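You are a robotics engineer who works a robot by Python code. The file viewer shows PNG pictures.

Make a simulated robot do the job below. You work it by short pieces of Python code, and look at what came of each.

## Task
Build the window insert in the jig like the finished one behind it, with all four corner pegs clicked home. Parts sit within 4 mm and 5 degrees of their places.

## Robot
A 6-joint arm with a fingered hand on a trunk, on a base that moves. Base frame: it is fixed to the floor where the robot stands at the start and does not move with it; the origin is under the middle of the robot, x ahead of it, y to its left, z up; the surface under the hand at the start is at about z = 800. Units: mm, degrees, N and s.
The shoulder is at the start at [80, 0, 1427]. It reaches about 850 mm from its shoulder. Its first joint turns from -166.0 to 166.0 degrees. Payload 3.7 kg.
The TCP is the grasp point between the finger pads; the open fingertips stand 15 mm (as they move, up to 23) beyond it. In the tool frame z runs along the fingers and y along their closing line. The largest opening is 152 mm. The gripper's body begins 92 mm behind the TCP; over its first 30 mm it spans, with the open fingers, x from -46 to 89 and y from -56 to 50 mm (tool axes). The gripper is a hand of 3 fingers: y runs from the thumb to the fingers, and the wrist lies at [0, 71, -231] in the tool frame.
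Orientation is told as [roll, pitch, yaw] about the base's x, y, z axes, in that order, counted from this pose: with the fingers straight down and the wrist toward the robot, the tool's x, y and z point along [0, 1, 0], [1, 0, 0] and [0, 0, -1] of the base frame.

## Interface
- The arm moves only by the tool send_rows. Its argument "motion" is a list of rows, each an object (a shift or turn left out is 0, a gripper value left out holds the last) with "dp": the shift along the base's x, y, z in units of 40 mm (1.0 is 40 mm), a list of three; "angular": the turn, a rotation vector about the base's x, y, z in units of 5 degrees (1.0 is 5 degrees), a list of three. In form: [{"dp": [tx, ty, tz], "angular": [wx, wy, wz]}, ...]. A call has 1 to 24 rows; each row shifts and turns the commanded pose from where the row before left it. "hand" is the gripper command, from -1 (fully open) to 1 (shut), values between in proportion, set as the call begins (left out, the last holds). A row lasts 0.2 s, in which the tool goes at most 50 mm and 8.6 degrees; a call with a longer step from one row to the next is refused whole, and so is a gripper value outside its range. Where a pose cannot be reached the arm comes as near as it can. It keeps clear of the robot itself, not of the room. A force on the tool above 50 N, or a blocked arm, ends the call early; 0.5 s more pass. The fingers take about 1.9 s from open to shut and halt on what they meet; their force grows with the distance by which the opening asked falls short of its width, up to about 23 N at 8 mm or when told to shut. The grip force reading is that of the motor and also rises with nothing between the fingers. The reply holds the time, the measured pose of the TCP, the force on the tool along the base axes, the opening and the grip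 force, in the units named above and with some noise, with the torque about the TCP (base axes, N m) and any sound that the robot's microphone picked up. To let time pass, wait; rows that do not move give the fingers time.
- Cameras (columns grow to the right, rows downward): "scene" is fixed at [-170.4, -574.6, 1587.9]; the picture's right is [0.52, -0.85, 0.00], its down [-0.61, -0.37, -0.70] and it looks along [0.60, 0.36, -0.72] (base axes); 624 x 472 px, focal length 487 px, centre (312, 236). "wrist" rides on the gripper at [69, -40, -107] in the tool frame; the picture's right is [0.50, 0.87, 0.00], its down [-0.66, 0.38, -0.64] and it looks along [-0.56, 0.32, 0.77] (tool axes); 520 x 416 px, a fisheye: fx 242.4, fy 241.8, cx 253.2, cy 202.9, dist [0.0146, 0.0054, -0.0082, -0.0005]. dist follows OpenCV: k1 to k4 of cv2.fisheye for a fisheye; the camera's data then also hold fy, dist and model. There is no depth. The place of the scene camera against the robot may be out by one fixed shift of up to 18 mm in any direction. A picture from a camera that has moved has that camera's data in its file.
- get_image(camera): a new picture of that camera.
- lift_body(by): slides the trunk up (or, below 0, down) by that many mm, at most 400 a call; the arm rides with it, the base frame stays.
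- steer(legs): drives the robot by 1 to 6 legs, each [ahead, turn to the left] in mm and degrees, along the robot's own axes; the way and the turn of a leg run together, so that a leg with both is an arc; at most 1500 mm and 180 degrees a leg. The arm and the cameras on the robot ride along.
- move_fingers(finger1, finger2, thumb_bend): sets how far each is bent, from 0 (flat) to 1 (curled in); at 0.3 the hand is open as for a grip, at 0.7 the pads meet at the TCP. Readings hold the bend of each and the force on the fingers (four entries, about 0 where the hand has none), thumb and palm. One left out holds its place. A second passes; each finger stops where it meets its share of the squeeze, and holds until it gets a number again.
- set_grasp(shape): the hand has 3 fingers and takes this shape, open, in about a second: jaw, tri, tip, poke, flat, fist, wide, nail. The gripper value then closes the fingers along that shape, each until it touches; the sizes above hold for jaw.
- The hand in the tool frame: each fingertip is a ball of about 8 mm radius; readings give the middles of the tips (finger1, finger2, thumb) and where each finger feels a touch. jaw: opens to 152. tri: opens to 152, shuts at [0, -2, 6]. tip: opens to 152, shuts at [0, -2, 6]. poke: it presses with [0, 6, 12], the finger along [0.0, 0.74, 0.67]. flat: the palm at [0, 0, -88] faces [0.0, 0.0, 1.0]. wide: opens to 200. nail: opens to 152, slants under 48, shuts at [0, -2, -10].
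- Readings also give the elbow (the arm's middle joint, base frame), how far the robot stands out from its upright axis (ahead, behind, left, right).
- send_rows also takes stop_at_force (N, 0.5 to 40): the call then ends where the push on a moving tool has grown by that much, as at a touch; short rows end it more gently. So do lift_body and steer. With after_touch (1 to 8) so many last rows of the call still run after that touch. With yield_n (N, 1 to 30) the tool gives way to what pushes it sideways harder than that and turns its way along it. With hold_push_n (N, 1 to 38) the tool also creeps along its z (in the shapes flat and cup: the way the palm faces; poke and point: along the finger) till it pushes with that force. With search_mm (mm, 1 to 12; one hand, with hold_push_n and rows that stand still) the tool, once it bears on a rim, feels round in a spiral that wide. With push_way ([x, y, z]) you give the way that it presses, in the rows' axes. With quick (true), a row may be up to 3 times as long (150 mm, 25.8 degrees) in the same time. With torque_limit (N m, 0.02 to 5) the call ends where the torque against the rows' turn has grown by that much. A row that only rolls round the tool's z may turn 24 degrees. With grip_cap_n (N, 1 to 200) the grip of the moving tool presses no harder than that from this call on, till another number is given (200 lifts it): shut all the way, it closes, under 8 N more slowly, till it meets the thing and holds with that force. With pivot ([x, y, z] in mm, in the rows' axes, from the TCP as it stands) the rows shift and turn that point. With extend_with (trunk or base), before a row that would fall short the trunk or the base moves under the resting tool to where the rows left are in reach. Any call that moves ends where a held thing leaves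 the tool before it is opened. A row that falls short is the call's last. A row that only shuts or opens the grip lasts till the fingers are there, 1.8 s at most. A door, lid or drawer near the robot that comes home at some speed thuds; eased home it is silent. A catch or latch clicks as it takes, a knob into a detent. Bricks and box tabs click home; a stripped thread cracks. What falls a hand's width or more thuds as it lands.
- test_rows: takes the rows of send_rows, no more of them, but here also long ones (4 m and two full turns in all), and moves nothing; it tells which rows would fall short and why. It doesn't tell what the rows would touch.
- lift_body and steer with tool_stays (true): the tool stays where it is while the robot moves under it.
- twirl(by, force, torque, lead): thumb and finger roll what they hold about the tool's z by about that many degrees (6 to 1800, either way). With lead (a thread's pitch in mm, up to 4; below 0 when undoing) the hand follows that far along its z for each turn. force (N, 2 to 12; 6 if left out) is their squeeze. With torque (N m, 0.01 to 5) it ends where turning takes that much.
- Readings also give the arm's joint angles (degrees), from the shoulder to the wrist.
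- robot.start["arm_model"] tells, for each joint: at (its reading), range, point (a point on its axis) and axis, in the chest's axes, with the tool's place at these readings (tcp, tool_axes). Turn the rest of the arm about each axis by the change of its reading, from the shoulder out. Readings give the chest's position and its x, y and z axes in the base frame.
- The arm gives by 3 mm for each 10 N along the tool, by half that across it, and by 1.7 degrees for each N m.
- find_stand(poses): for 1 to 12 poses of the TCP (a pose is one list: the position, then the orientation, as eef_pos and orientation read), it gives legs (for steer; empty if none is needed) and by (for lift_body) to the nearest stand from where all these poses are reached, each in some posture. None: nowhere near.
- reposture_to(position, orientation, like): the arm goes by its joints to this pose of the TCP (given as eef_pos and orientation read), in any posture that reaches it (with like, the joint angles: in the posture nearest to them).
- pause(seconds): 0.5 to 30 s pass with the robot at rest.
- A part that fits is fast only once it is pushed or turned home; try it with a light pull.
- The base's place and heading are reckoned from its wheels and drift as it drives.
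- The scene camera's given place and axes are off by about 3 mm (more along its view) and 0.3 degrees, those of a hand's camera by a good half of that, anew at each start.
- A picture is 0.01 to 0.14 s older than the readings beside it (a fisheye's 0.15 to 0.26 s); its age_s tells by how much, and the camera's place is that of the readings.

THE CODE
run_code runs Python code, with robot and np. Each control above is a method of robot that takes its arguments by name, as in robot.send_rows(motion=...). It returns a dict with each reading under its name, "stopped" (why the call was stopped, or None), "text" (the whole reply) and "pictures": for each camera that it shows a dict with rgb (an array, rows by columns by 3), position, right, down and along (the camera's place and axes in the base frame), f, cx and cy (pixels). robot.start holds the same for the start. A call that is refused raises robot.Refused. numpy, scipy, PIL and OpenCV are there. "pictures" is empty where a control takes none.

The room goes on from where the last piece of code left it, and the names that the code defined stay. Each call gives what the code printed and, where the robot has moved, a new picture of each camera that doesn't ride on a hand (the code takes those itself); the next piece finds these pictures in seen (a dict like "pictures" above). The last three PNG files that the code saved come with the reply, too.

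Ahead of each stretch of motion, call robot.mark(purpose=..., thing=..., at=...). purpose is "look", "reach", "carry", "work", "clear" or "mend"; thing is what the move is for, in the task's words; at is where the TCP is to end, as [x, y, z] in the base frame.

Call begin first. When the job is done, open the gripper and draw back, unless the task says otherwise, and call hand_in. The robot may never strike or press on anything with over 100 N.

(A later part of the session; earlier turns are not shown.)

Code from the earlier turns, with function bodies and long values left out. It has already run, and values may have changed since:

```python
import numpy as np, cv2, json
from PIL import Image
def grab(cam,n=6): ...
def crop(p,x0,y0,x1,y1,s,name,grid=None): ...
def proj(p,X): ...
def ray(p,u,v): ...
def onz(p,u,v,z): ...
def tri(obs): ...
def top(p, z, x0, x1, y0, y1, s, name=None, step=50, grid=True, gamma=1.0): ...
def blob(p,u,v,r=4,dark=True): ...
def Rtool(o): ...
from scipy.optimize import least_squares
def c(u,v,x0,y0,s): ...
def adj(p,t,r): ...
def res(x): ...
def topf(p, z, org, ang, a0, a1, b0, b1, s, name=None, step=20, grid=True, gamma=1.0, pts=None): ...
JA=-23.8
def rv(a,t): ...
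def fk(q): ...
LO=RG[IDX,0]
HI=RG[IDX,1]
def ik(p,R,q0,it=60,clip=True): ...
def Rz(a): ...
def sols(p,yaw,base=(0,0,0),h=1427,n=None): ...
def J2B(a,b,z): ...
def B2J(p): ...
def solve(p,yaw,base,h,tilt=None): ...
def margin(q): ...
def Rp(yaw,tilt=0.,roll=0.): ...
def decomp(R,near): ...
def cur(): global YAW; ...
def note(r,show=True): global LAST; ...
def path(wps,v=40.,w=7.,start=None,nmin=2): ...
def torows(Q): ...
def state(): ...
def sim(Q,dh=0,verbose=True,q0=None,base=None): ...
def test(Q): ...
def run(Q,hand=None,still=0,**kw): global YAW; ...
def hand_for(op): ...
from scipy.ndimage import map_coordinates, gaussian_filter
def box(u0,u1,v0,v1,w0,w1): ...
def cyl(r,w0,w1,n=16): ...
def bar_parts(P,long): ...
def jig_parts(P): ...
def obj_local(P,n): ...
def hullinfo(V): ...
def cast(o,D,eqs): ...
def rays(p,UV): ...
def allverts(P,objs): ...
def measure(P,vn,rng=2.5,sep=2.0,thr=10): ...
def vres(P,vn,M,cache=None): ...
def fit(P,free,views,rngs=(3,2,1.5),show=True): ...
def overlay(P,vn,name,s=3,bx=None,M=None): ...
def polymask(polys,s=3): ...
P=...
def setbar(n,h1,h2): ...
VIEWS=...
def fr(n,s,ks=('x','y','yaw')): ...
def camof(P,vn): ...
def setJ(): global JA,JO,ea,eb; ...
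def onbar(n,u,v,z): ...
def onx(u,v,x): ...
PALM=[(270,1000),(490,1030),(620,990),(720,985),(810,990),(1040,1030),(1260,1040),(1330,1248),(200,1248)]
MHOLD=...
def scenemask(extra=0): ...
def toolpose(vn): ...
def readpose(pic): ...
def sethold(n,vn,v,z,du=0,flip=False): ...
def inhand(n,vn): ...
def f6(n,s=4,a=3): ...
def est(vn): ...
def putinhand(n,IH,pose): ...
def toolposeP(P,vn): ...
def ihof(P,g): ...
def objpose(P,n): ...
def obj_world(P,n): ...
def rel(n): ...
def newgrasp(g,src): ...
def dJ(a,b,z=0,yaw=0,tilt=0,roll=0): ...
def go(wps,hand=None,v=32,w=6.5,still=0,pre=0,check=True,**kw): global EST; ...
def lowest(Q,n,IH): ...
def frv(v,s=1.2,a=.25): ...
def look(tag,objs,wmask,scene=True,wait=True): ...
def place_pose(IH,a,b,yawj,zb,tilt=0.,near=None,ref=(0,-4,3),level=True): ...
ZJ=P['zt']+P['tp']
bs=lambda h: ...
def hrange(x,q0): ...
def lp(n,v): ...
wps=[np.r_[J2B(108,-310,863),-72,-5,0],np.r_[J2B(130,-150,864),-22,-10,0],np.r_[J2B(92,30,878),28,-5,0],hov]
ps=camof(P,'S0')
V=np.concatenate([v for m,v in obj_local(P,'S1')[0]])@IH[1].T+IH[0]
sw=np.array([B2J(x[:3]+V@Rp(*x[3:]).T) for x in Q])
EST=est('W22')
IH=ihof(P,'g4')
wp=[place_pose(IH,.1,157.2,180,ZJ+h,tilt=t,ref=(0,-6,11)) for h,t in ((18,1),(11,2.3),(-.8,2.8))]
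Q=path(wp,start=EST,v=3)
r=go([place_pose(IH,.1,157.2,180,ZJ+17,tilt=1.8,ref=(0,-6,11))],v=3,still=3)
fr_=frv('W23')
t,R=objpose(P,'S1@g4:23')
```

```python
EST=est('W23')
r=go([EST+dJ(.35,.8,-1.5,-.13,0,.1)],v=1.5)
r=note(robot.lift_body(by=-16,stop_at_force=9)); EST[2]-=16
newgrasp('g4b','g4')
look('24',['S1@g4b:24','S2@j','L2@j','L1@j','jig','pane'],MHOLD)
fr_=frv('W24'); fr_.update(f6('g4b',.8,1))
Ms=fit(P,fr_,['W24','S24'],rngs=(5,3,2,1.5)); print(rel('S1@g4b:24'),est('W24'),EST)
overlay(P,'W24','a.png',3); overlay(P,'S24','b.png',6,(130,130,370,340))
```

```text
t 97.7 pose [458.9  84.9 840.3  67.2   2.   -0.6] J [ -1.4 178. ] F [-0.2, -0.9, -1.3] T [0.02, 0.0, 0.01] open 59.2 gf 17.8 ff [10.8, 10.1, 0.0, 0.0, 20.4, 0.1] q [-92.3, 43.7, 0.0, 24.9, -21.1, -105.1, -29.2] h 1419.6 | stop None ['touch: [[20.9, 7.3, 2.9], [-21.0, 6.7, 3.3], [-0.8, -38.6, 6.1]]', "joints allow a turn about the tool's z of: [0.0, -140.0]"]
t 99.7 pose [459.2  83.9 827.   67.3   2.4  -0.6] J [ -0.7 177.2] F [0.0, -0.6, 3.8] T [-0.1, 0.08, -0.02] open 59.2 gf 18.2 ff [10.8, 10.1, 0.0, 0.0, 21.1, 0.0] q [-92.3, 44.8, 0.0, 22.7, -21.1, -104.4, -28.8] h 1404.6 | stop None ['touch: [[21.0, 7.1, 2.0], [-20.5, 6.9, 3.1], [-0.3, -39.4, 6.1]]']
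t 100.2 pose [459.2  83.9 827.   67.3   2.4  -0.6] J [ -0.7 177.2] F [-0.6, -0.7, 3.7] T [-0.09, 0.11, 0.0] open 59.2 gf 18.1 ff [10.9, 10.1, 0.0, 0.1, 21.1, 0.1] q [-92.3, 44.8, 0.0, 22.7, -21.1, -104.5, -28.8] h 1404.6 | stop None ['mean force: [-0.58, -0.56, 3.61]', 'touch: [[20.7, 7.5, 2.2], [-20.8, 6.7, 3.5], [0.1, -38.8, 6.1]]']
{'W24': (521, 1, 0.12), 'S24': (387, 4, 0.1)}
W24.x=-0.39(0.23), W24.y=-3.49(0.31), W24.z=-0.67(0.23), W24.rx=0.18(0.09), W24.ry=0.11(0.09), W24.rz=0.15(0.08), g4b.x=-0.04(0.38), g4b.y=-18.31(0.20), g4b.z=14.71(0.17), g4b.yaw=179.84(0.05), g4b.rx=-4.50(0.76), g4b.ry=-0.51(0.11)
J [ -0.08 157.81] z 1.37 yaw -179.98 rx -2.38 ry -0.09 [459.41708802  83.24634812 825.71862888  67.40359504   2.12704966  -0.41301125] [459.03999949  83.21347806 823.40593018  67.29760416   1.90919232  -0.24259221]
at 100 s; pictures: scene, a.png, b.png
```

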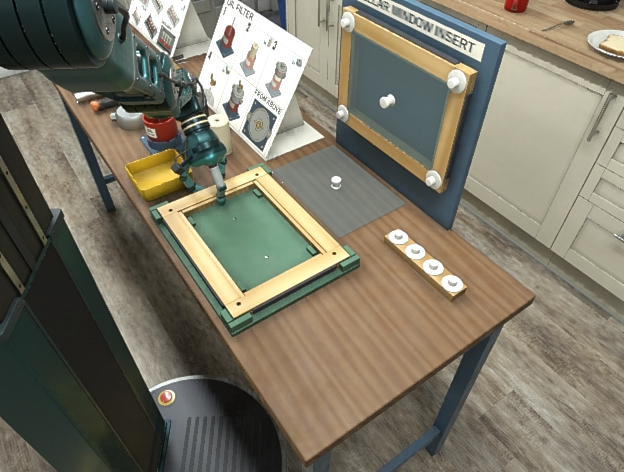

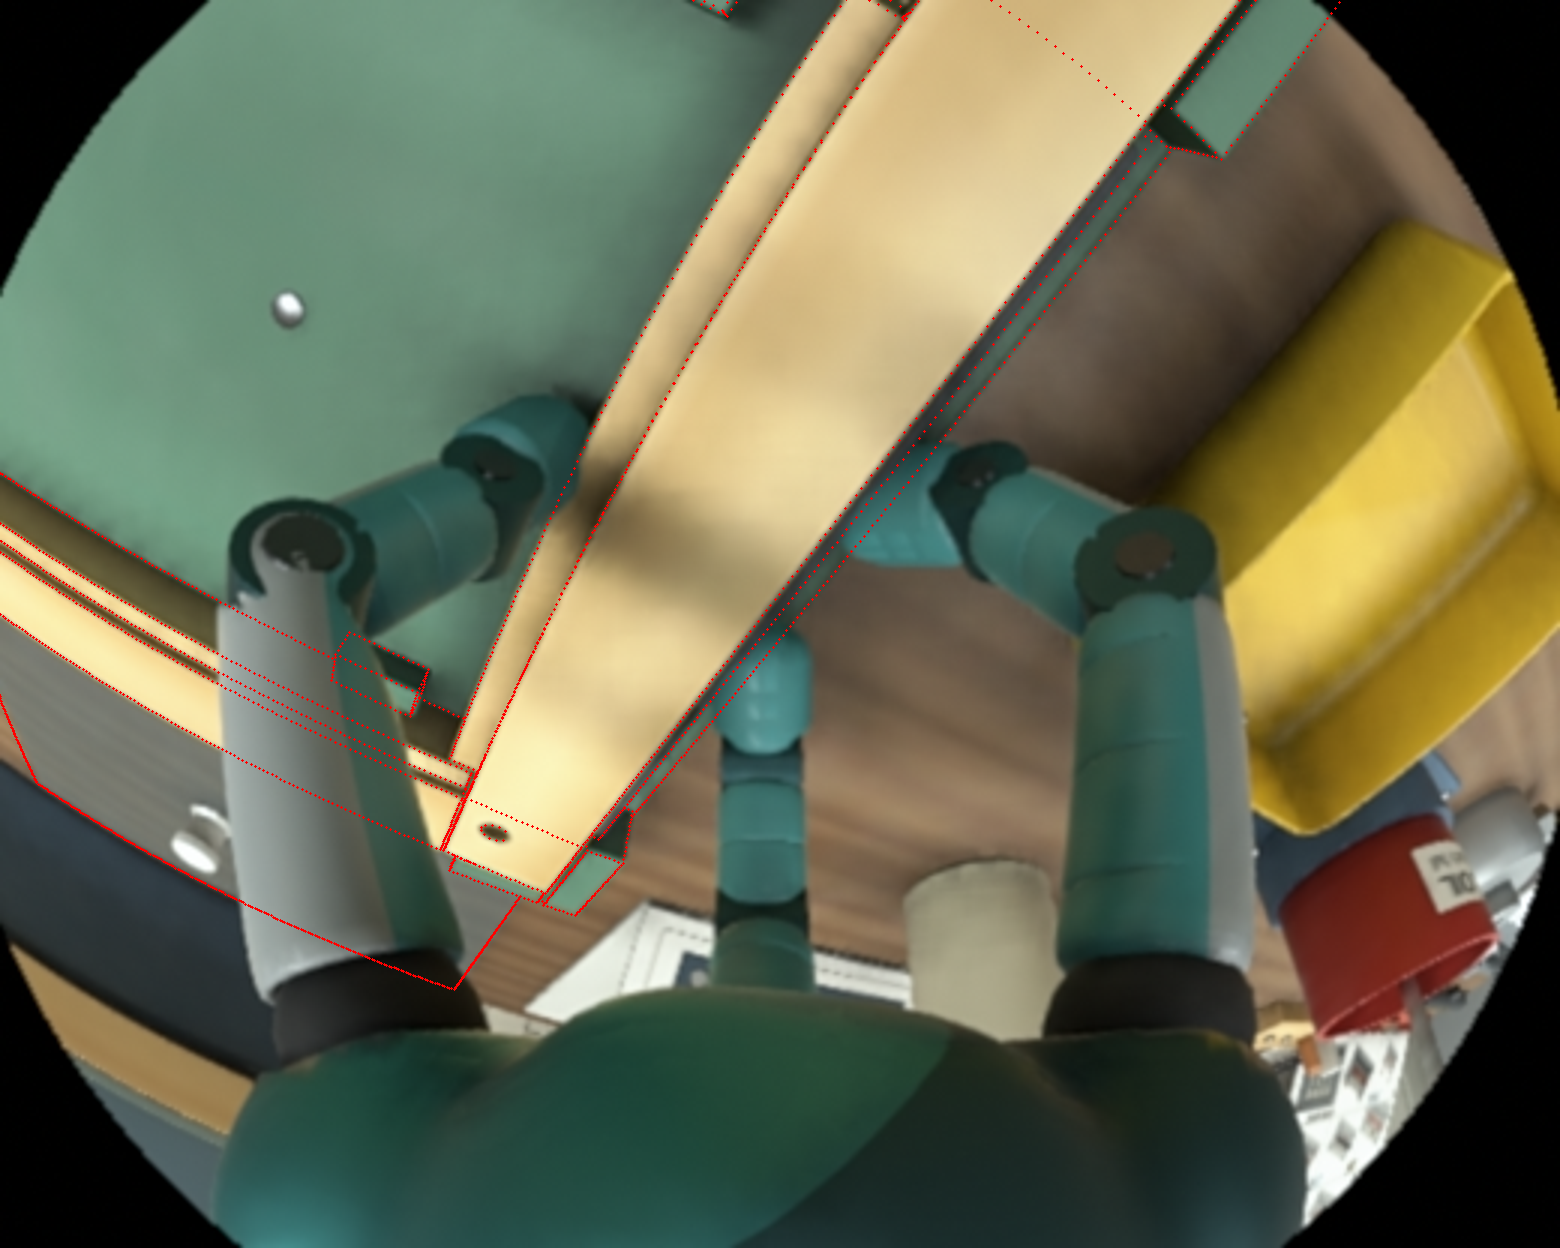

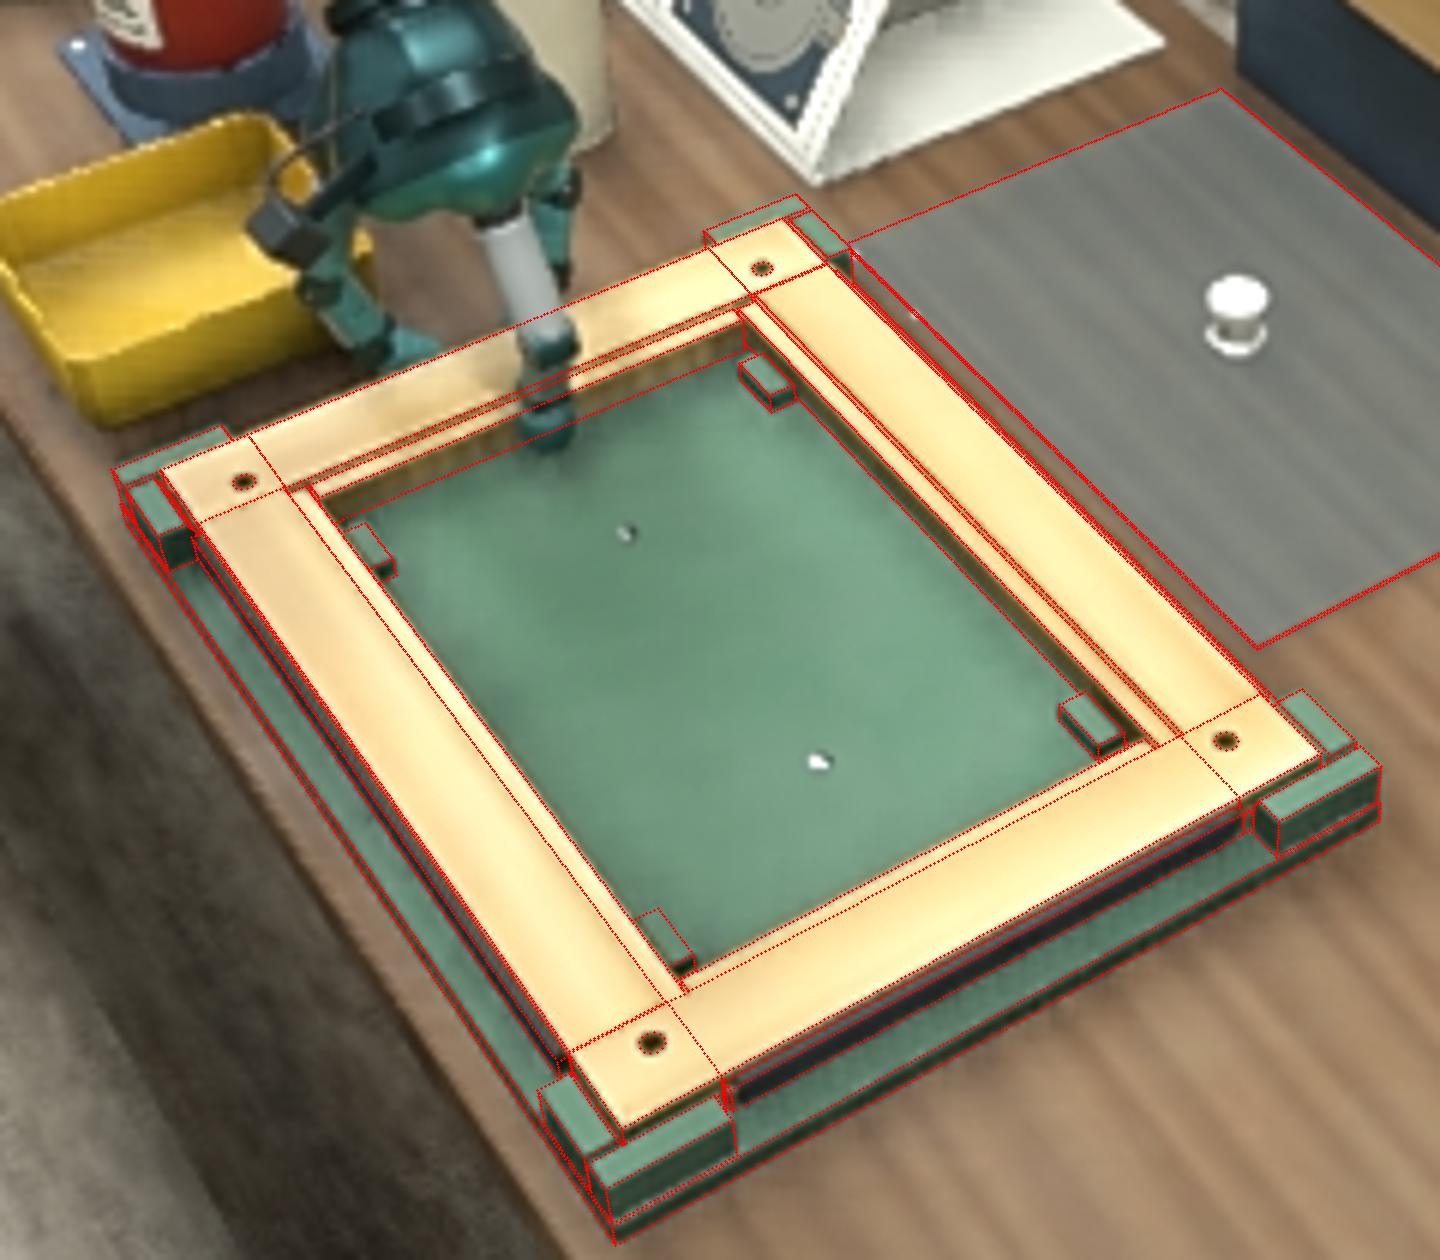

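```python
P.update({'S1@j.x':-.1,'S1@j.y':157.4,'S1@j.z':1.3,'S1@j.yaw':180})
def sideview(vn,c0,hw=30,z0=795,z1=850,s=12):
    p=camof(P,vn); d=np.r_[c0[:2]-p['position'][:2],0]; d/=np.linalg.norm(d); e=np.array([d[1],-d[0],0])
    xs=np.arange(-hw,hw,1/s); zs=np.arange(z1,z0,-1/s); Xg,Z=np.meshgrid(xs,zs)
    X=np.r_[c0[:2],0]+Xg[...,None]*e+Z[...,None]*[0,0,1.]; uv=proj(p,X).astype(np.float32); im=cv2.remap(p['rgb'],uv[...,0],uv[...,1],cv2.INTER_CUBIC); im=(255*(im/255.)**2).astype(np.uint8)
    for x in range(-20,21,10): cv2.line(im,(int((x+hw)*s),0),(int((x+hw)*s),im.shape[0]),(0,160,255),1)
    for z in range(800,int(z1),10): cv2.line(im,(0,int((z1-z)*s)),(im.shape[1],int((z1-z)*s)),(0,160,255),1); cv2.putText(im,str(z),(0,int((z1-z)*s)),0,.5,(255,0,0))
    el=np.degrees(np.arctan2(p['position'][2]-820,np.linalg.norm(c0[:2]-p['position'][:2]))); cv2.putText(im,'%s el%.0f'%(vn,el),(60,20),0,.7,(255,0,0),2)
    return im
kc=np.array([P['pane.x'],P['pane.y']]); print(B2J(kc))
Image.fromarray(np.vstack([np.hstack([sideview(v,kc,25,785,850,11) for v in vs]) for vs in(('W8','W11','W1'),('W15','W22','S0'))])).save('a.png')
g3=onz(camof(P,'W14'),*c(1015,607,0,0,3),822.5)[:2]; print(B2J(g3))
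Image.fromarray(np.vstack([np.hstack([sideview(v,g3,27,790,855,10) for v in vs]) for vs in(('W14','W1','W3'),('W9','W0','S14'))])).save('b.png')
```

```text
[264.66150642  39.45103438]
[ 261.92052453 -295.8731796 ]
at 100 s; pictures: a.png, b.png
```

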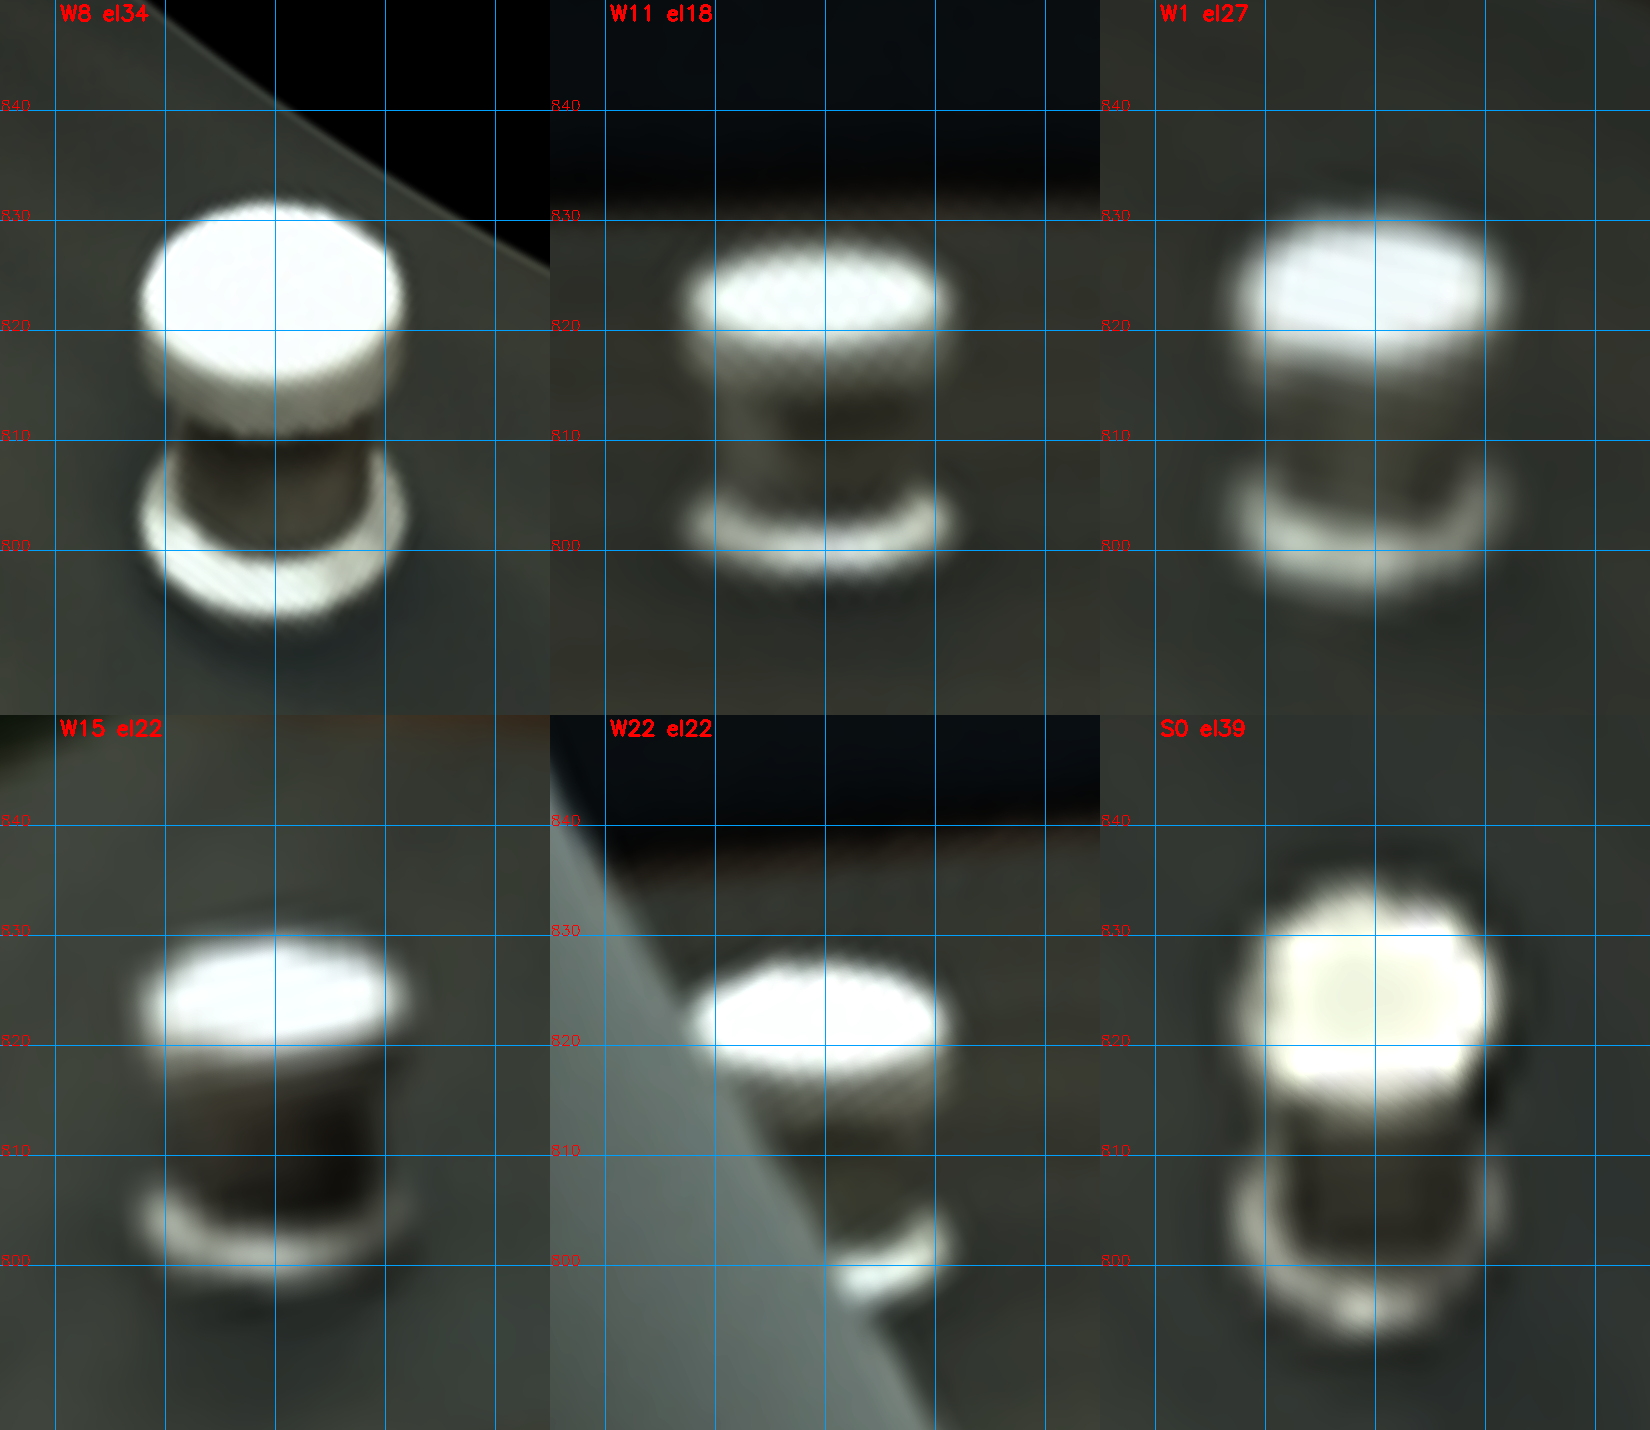

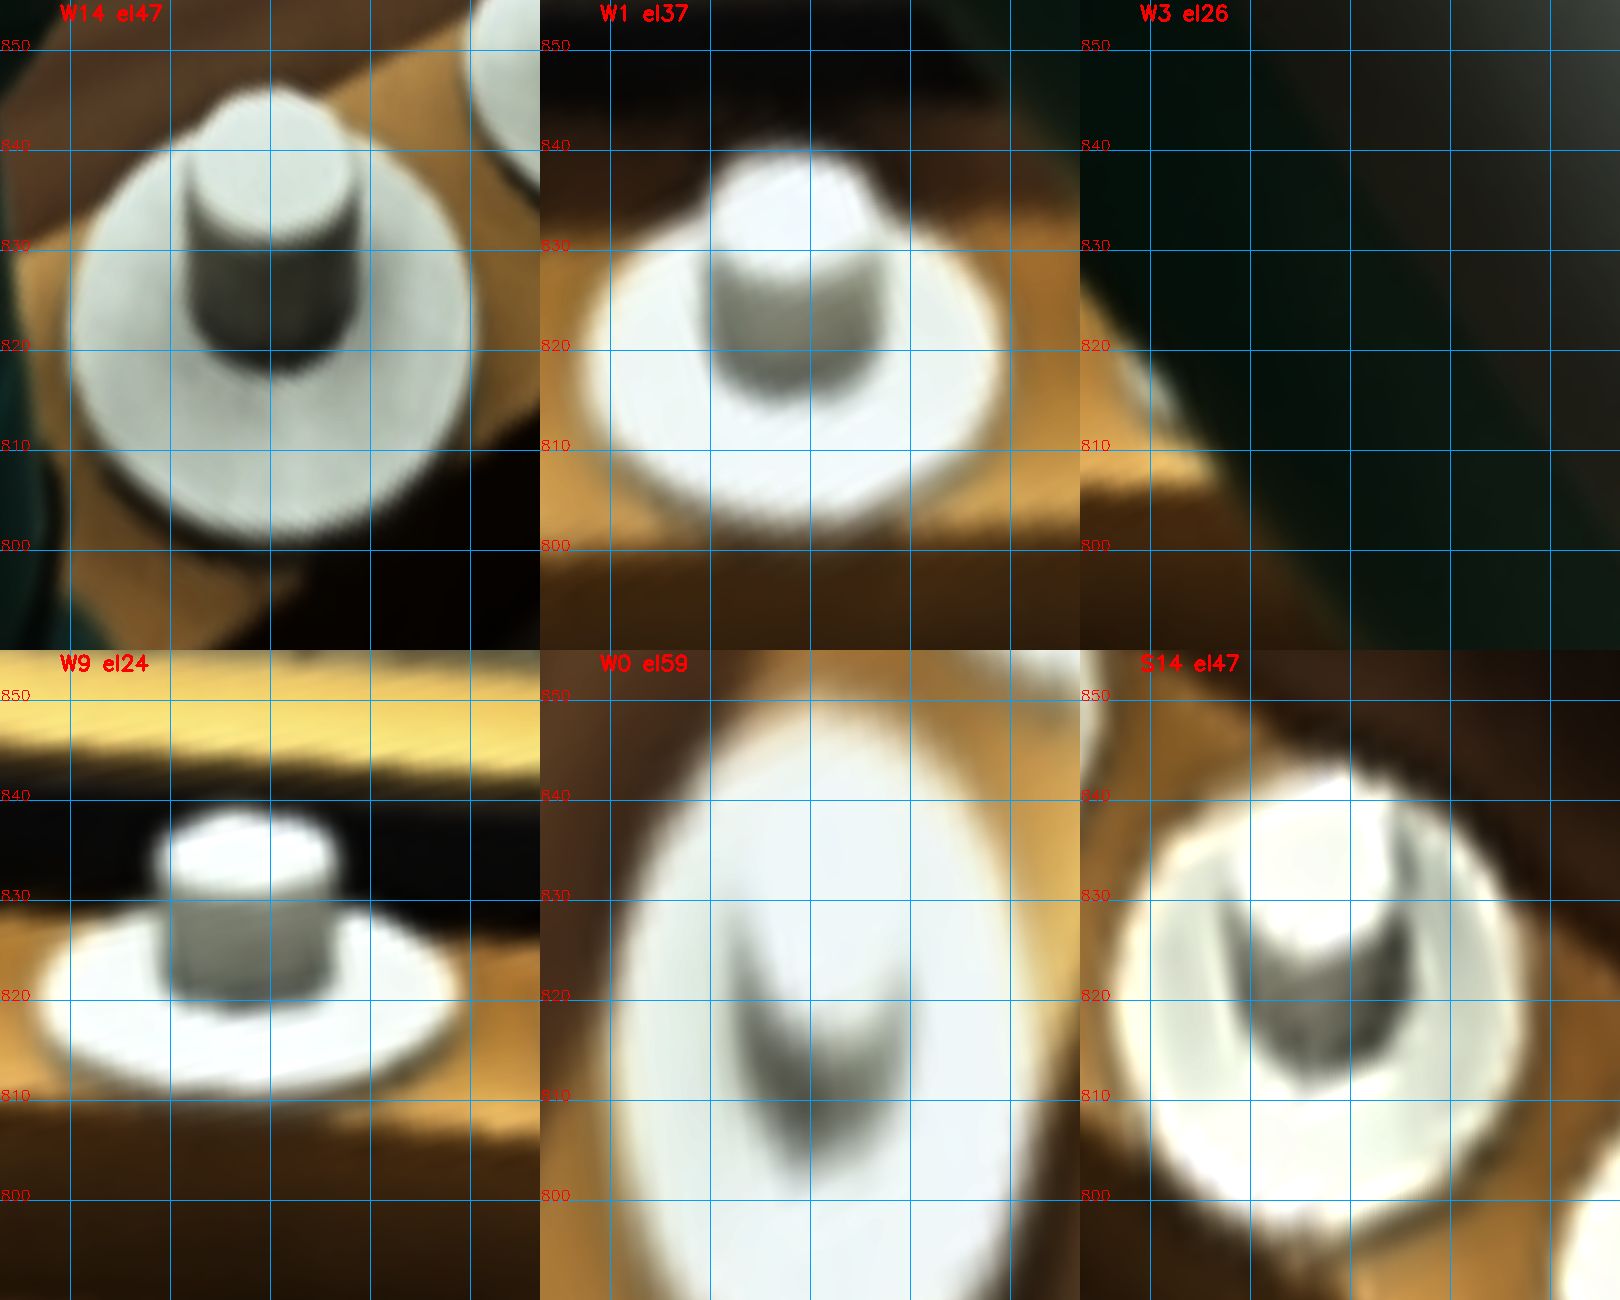

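```python
E0=est('W24'); E0[2]-=1.5; E0[4]-=.3
gp=np.r_[kc,820.0]; gy=JA+150
up=E0+dJ(0,0,26,0,-6,0); m1=np.r_[J2B(70,150,872),85,-3,0]; pre=np.r_[kc,880,gy,0,0]
Q=path([up,m1,pre],start=E0,v=36,w=7); sim(Q); print([l[1] for l in lowest(Q,'S1',IH)])
print(hrange(np.r_[gp,gy,0,0],[-60,45,35,-40,-70,-100]),hrange(np.r_[J2B(0,0,847),gy,0,0],[-70,0,100,-40,-90,-100]),hrange(np.r_[J2B(0,0,865),gy,0,0],[-70,0,100,-40,-90,-100]))
```

```text
[459  83 824  67   2   0] [ -92   43   26  -21 -105  -30] e0.0 m9.8 [ 302   18 1180]
[459  83 833  67   0   0] [ -91   37   41  -21 -111  -33] e0.0 m3.6 [ 283    2 1154]
[460  83 853  68  -4   0] [ -90   32   56  -21 -117  -37] e0.0 m-2.3 [ 266  -16 1133]
[481  64 865  74  -4   0] [ -88   33   57  -26 -116  -48] e0.0 m-0.8 [ 274  -22 1136]
[502  43 870  81  -3   0] [ -85   34   57  -30 -112  -58] e0.0 m3.3 [ 283  -29 1139]
[524  21 873  88  -3   0] [ -82   34   56  -34 -107  -67] e0.0 m8.4 [ 292  -37 1143]
[546  -4 875  95  -2   0] [ -79   35   54  -36 -101  -75] e0.0 m14.3 [ 300  -47 1146]
[568 -31 877 102  -2   0] [-75  36  53 -38 -94 -83] e0.0 m20.9 [ 309  -58 1149]
[590 -59 878 109  -1   0] [-72  37  51 -39 -87 -91] e0.0 m27.9 [ 319  -70 1154]
[611 -87 879 115  -1   0] [-68  39  48 -39 -80 -98] e0.0 m35.4 [ 329  -83 1161]
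[ 631 -116  880  121    0    0] [ -64   41   44  -38  -72 -104] e0.0 m41.9 [ 341  -97 1170]
[ 644 -136  880  125    0    0] [ -62   43   40  -38  -66 -108] e0.0 m38.0 [ 350 -107 1178]
[ 651 -146  880  127    0    0] [ -61   44   38  -38  -63 -110] e0.0 m35.5 [ 355 -112 1184]
[809, 816, 833, 846, 851, 854, 857, 859, 861, 862, 863, 863, 863]
(1280, 1360) (1280, 1475) (1290, 1475)
at 100 s; pictures: none, as the robot has not moved
```

```python
up=E0+dJ(0,0,23,0,-10,0); m1=np.r_[J2B(55,152,866),84,-8,0]
Q=path([up,m1,pre],start=E0,v=36,w=7); qs=sim(Q,verbose=False); print(np.minimum(qs-LO,HI-qs).min(1).round(1),[l[1] for l in lowest(Q,'S1',IH)])
assert np.minimum(qs-LO,HI-qs).min()>.8
EST=E0.copy()
robot.mark(purpose="clear",thing="second short bar of the window insert",at=up[:3].round().tolist())
note(robot.send_rows(motion=[{'dp':[0,0,0]}],hand=hand_for(78)))
robot.mark(purpose="reach",thing="pane of the window insert",at=gp.round().tolist())
rows=torows(Q); print(robot.test_rows(motion=rows)['text'])
r=run(Q[:4]); EST=Q[3].copy() if False else EST
```

```text
[ 9.8  5.1  1.4 -0.8  1.8  5.6 10.4 15.9 22.  28.7 35.7 42.8 38.3 35.5] [809, 811, 817, 832, 839, 843, 847, 851, 854, 857, 860, 862, 863, 863]
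Traceback (most recent call last):
  File "code59", line 4, in <module>
    assert np.minimum(qs-LO,HI-qs).min()>.8
           ^^^^^^^^^^^^^^^^^^^^^^^^^^^^^^^^
AssertionError
at 100 s; pictures: none, as the robot has not moved
```

```python
EST=E0.copy()
robot.mark(purpose="clear",thing="second short bar of the window insert",at=(E0[:3]+[0,0,32]).round().tolist())
note(robot.send_rows(motion=[{'dp':[0,0,0]}],hand=hand_for(78)))
r=note(robot.lift_body(by=32)); EST[2]+=32
robot.mark(purpose="reach",thing="pane of the window insert",at=gp.round().tolist())
m1=np.r_[J2B(110,125,880),94,0,0]; pre=np.r_[kc,924,gy,0,0]
Q=path([m1,pre],start=EST,v=36,w=7); qs=sim(Q,verbose=False); print(np.minimum(qs-LO,HI-qs).min(1).round(1))
r=go([m1,pre],v=36,w=7,hand=hand_for(44))
if r['stopped'] is None:
    r=note(robot.lift_body(by=-78)); EST[2]-=78; print(r['fingertips'])
    look('25',['S1@j','S2@j','L2@j','L1@j','jig','pane'],MHOLD)
    Image.fromarray(VIEWS['W25']['pic']['rgb']).resize((1560,1248),Image.BICUBIC).save('a.png')
```

```text
t 102.2 pose [459.2  83.7 826.7  67.3   2.4  -0.5] J [ -0.7 177. ] F [0.0, 0.9, 0.1] T [0.0, -0.01, 0.02] open 81.3 gf 0.0 ff [0.0, 0.0, 0.0, 0.1, 0.0, 0.0] q [-92.2, 44.6, 0.0, 23.2, -21.0, -104.7, -29.0] h 1404.1 | stop None ['mean force: [0.5, -0.15, 1.42]', "joints allow a turn about the tool's z of: [0.0, -140.0]"]
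t 103.3 pose [460.4  85.8 857.3  67.3   2.4  -0.6] J [ -0.4 179.4] F [-0.2, 0.3, -0.8] T [-0.01, 0.01, -0.03] open 78.8 gf 0.0 ff [0.1, 0.1, 0.0, 0.0, 0.1, 0.1] q [-92.3, 44.8, 0.0, 22.5, -21.1, -104.3, -28.7] h 1436.1 | stop None []
[ 9.8  9.3  9.5 11.5 14.9 19.3 24.5 30.2 36.1 42.2 41.8 40.5]
t 106.0 pose [ 650.3 -146.5  924.   127.     0.6    0.1] J [264.7  38.7] F [-0.1, 0.5, -1.0] T [-0.03, 0.02, 0.0] open 44.9 gf 0.0 ff [0.0, 0.0, 0.1, 0.0, 0.0, 0.0] q [-60.9, 42.9, 0.0, 42.9, -37.0, -66.5, -112.5] h 1436.1 | stop None ["joints allow a turn about the tool's z of: [20.0, -40.0]"]
t 107.5 pose [ 650.9 -145.7  848.7  127.     0.7    0. ] J [264.9  39.7] F [1.4, 0.3, -0.1] T [-0.02, 0.03, 0.01] open 44.9 gf 0.0 ff [0.1, 0.0, 0.1, 0.0, 0.1, 0.0] q [-61.0, 42.9, 0.0, 42.6, -37.2, -66.3, -112.1] h 1361.0 | stop None []
[[26.2, 15.1, 6.2], [-26.1, 15.3, 6.3], [-0.1, -30.8, 6.1]]
t 108.0 pose [ 651.  -145.8  848.4  127.     0.7    0. ] J [265.   39.6] F [0.4, -0.8, -0.1] T [0.01, 0.01, -0.01] open 44.9 gf 0.0 ff [0.0, 0.1, 0.1, 0.0, 0.0, 0.0] q [-61.0, 42.9, 0.0, 42.6, -37.2, -66.3, -112.1] h 1361.0 | stop None ['mean force: [0.32, 0.35, 0.23]']
at 108 s; pictures: scene, a.png
```

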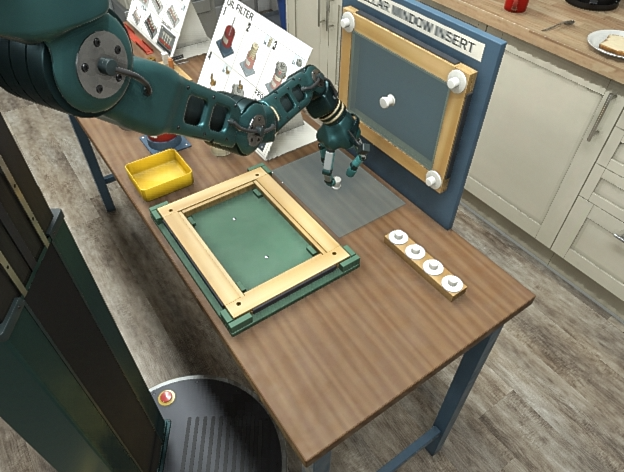

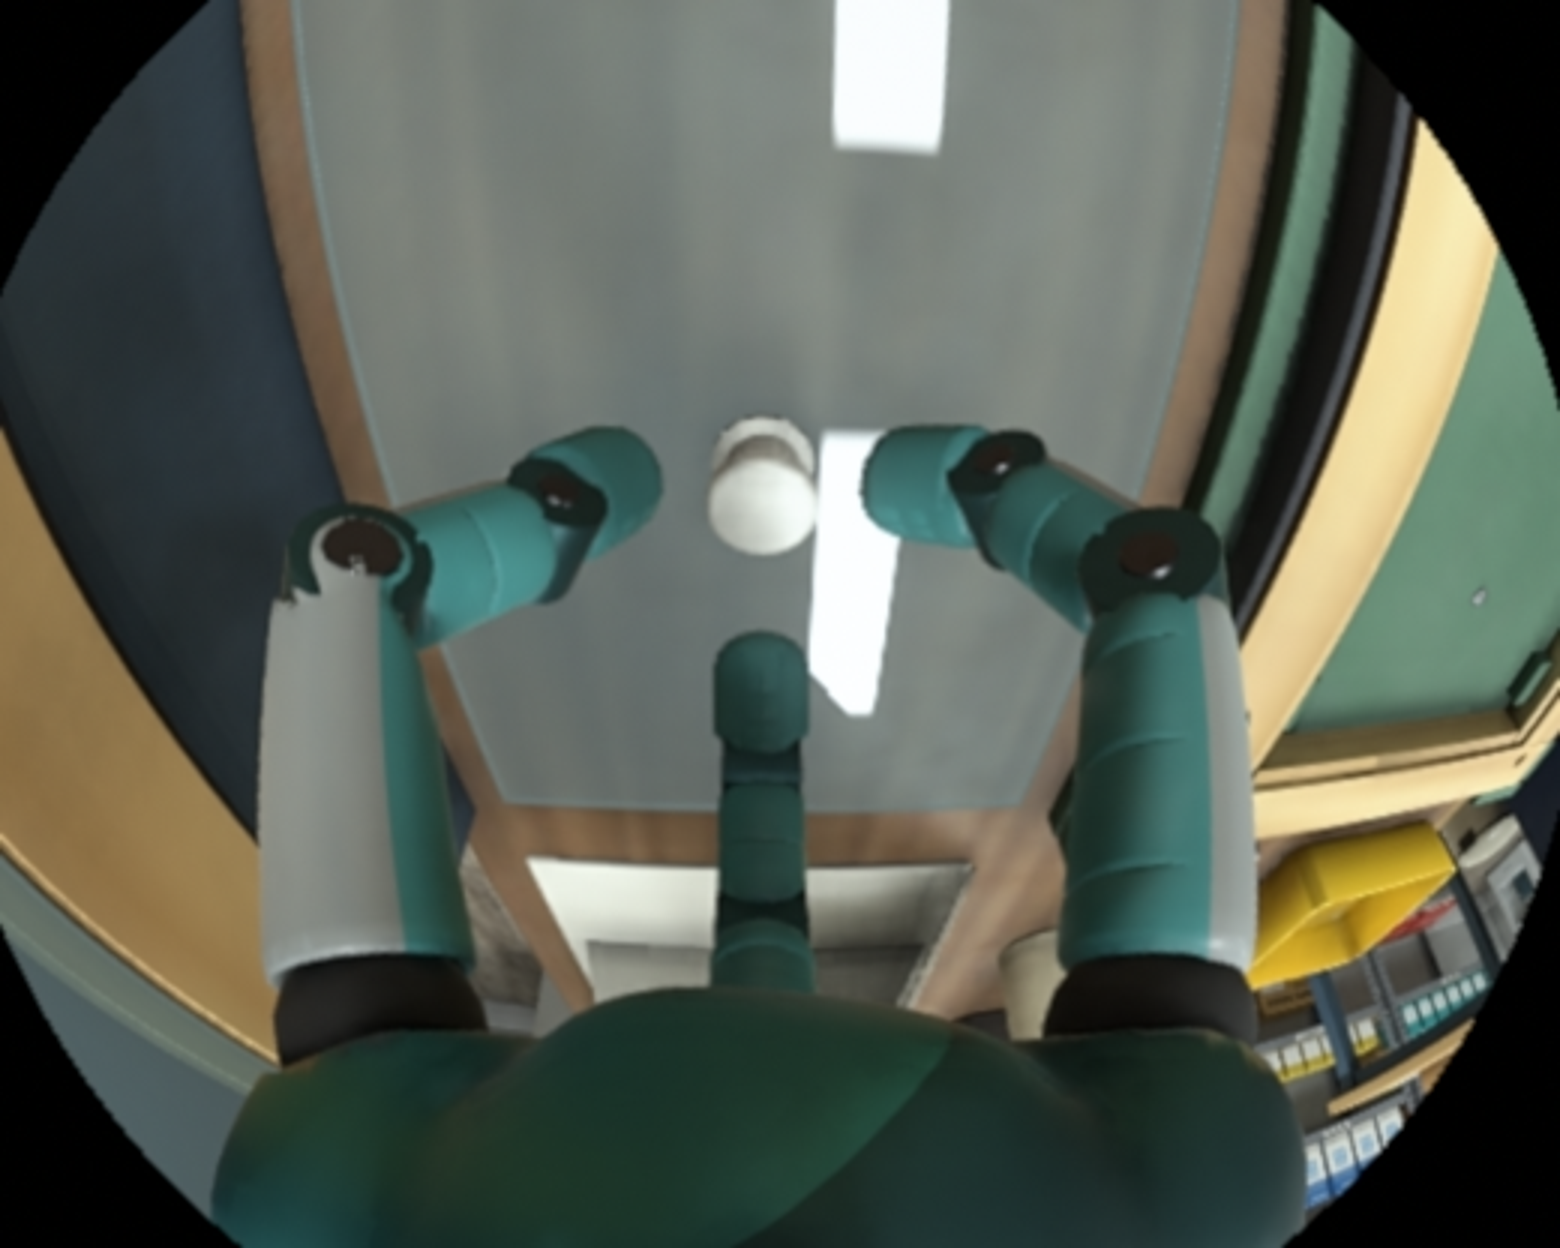

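```python
MKNOB=polymask([PALM,[(600,422),(660,445),(735,470),(735,545),(640,560),(560,610),(430,655),(490,1030),(270,1000),(255,700),(285,530),(350,500),(505,470)],
 [(708,990),(705,590),(760,560),(815,590),(818,990)],[(900,420),(1030,428),(1150,503),(1228,530),(1260,900),(1260,1040),(1040,1030),(1055,940),(1075,635),(965,575),(790,550),(790,460)],[(690,400),(830,400),(830,570),(690,570)]])
VIEWS['W25']['mask']=MKNOB
def circfit(vn,c0,z,r,arc=(0,360),rng=3,free_r=False,minstep=8):
    p=camof(P,vn); c_=np.array(c0[:2],float); im=p['rgb'].astype(float)
    for it in range(4):
        an=np.radians(np.linspace(*arc,72,endpoint=False)); D=np.stack([np.cos(an),np.sin(an),0*an],1); s=np.arange(-rng,rng+.01,.1)
        uv=proj(p,np.r_[c_,z]+D[:,None]*(r+s)[None,:,None]); pr=np.stack([map_coordinates(im[...,k],[uv[...,1],uv[...,0]],order=3) for k in range(3)],-1)
        g=(pr[:,:-8]-pr[:,8:]).mean(-1); k=g.argmax(1); o=s[4:-4][k]; ok=(g.max(1)>minstep)&(k>0)&(k<g.shape[1]-1)
        A=np.c_[D[:,:2],np.ones(72)][ok][:,:3 if free_r else 2]; x=least_squares(lambda x:A@x-o[ok],np.zeros(A.shape[1]),loss='cauchy',f_scale=.2).x; c_+=x[:2]
        if free_r: r+=x[2]
        rng=max(1.5,rng*.7)
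    return c_,r,ok.sum()
fr_=frv('W25'); 
for n in ('S1@j',): fr_.update(fr(n,.7,('x','y','z','yaw')))
Ms=fit(P,fr_,['W25','S25'],rngs=(3,2,1.5)); print(est('W25'),EST)
cc=circfit('W25',kc,823.3,12,arc=(JA-10,JA+190),free_r=False); print(cc,B2J(cc[0]),B2J(kc))
overlay(P,'W25','a.png',3,M=Ms['W25']); overlay(P,'S25','b.png',6,(130,130,410,340))
```

```text
{'W25': (602, 1, 0.18), 'S25': (387, 4, 0.12)}
W25.x=0.44(0.43), W25.y=-0.99(0.58), W25.z=-0.88(0.15), W25.rx=0.05(0.08), W25.ry=0.07(0.08), W25.rz=0.05(0.08), S1@j.x=0.04(0.40), S1@j.y=156.92(0.44), S1@j.z=0.93(0.35), S1@j.yaw=179.97(0.15)
[ 652.00001509 -144.66597715  846.94885212  127.12776502    0.50211516   -0.13703371] [ 650.59358495 -145.81960594  846.          127.2246167     0.            0.        ]
(array([ 650.8561148 , -144.68015193]), 12, np.int64(62)) [264.46246186  40.60327508] [264.66150642  39.45103438]
at 108 s; pictures: a.png, b.png
```

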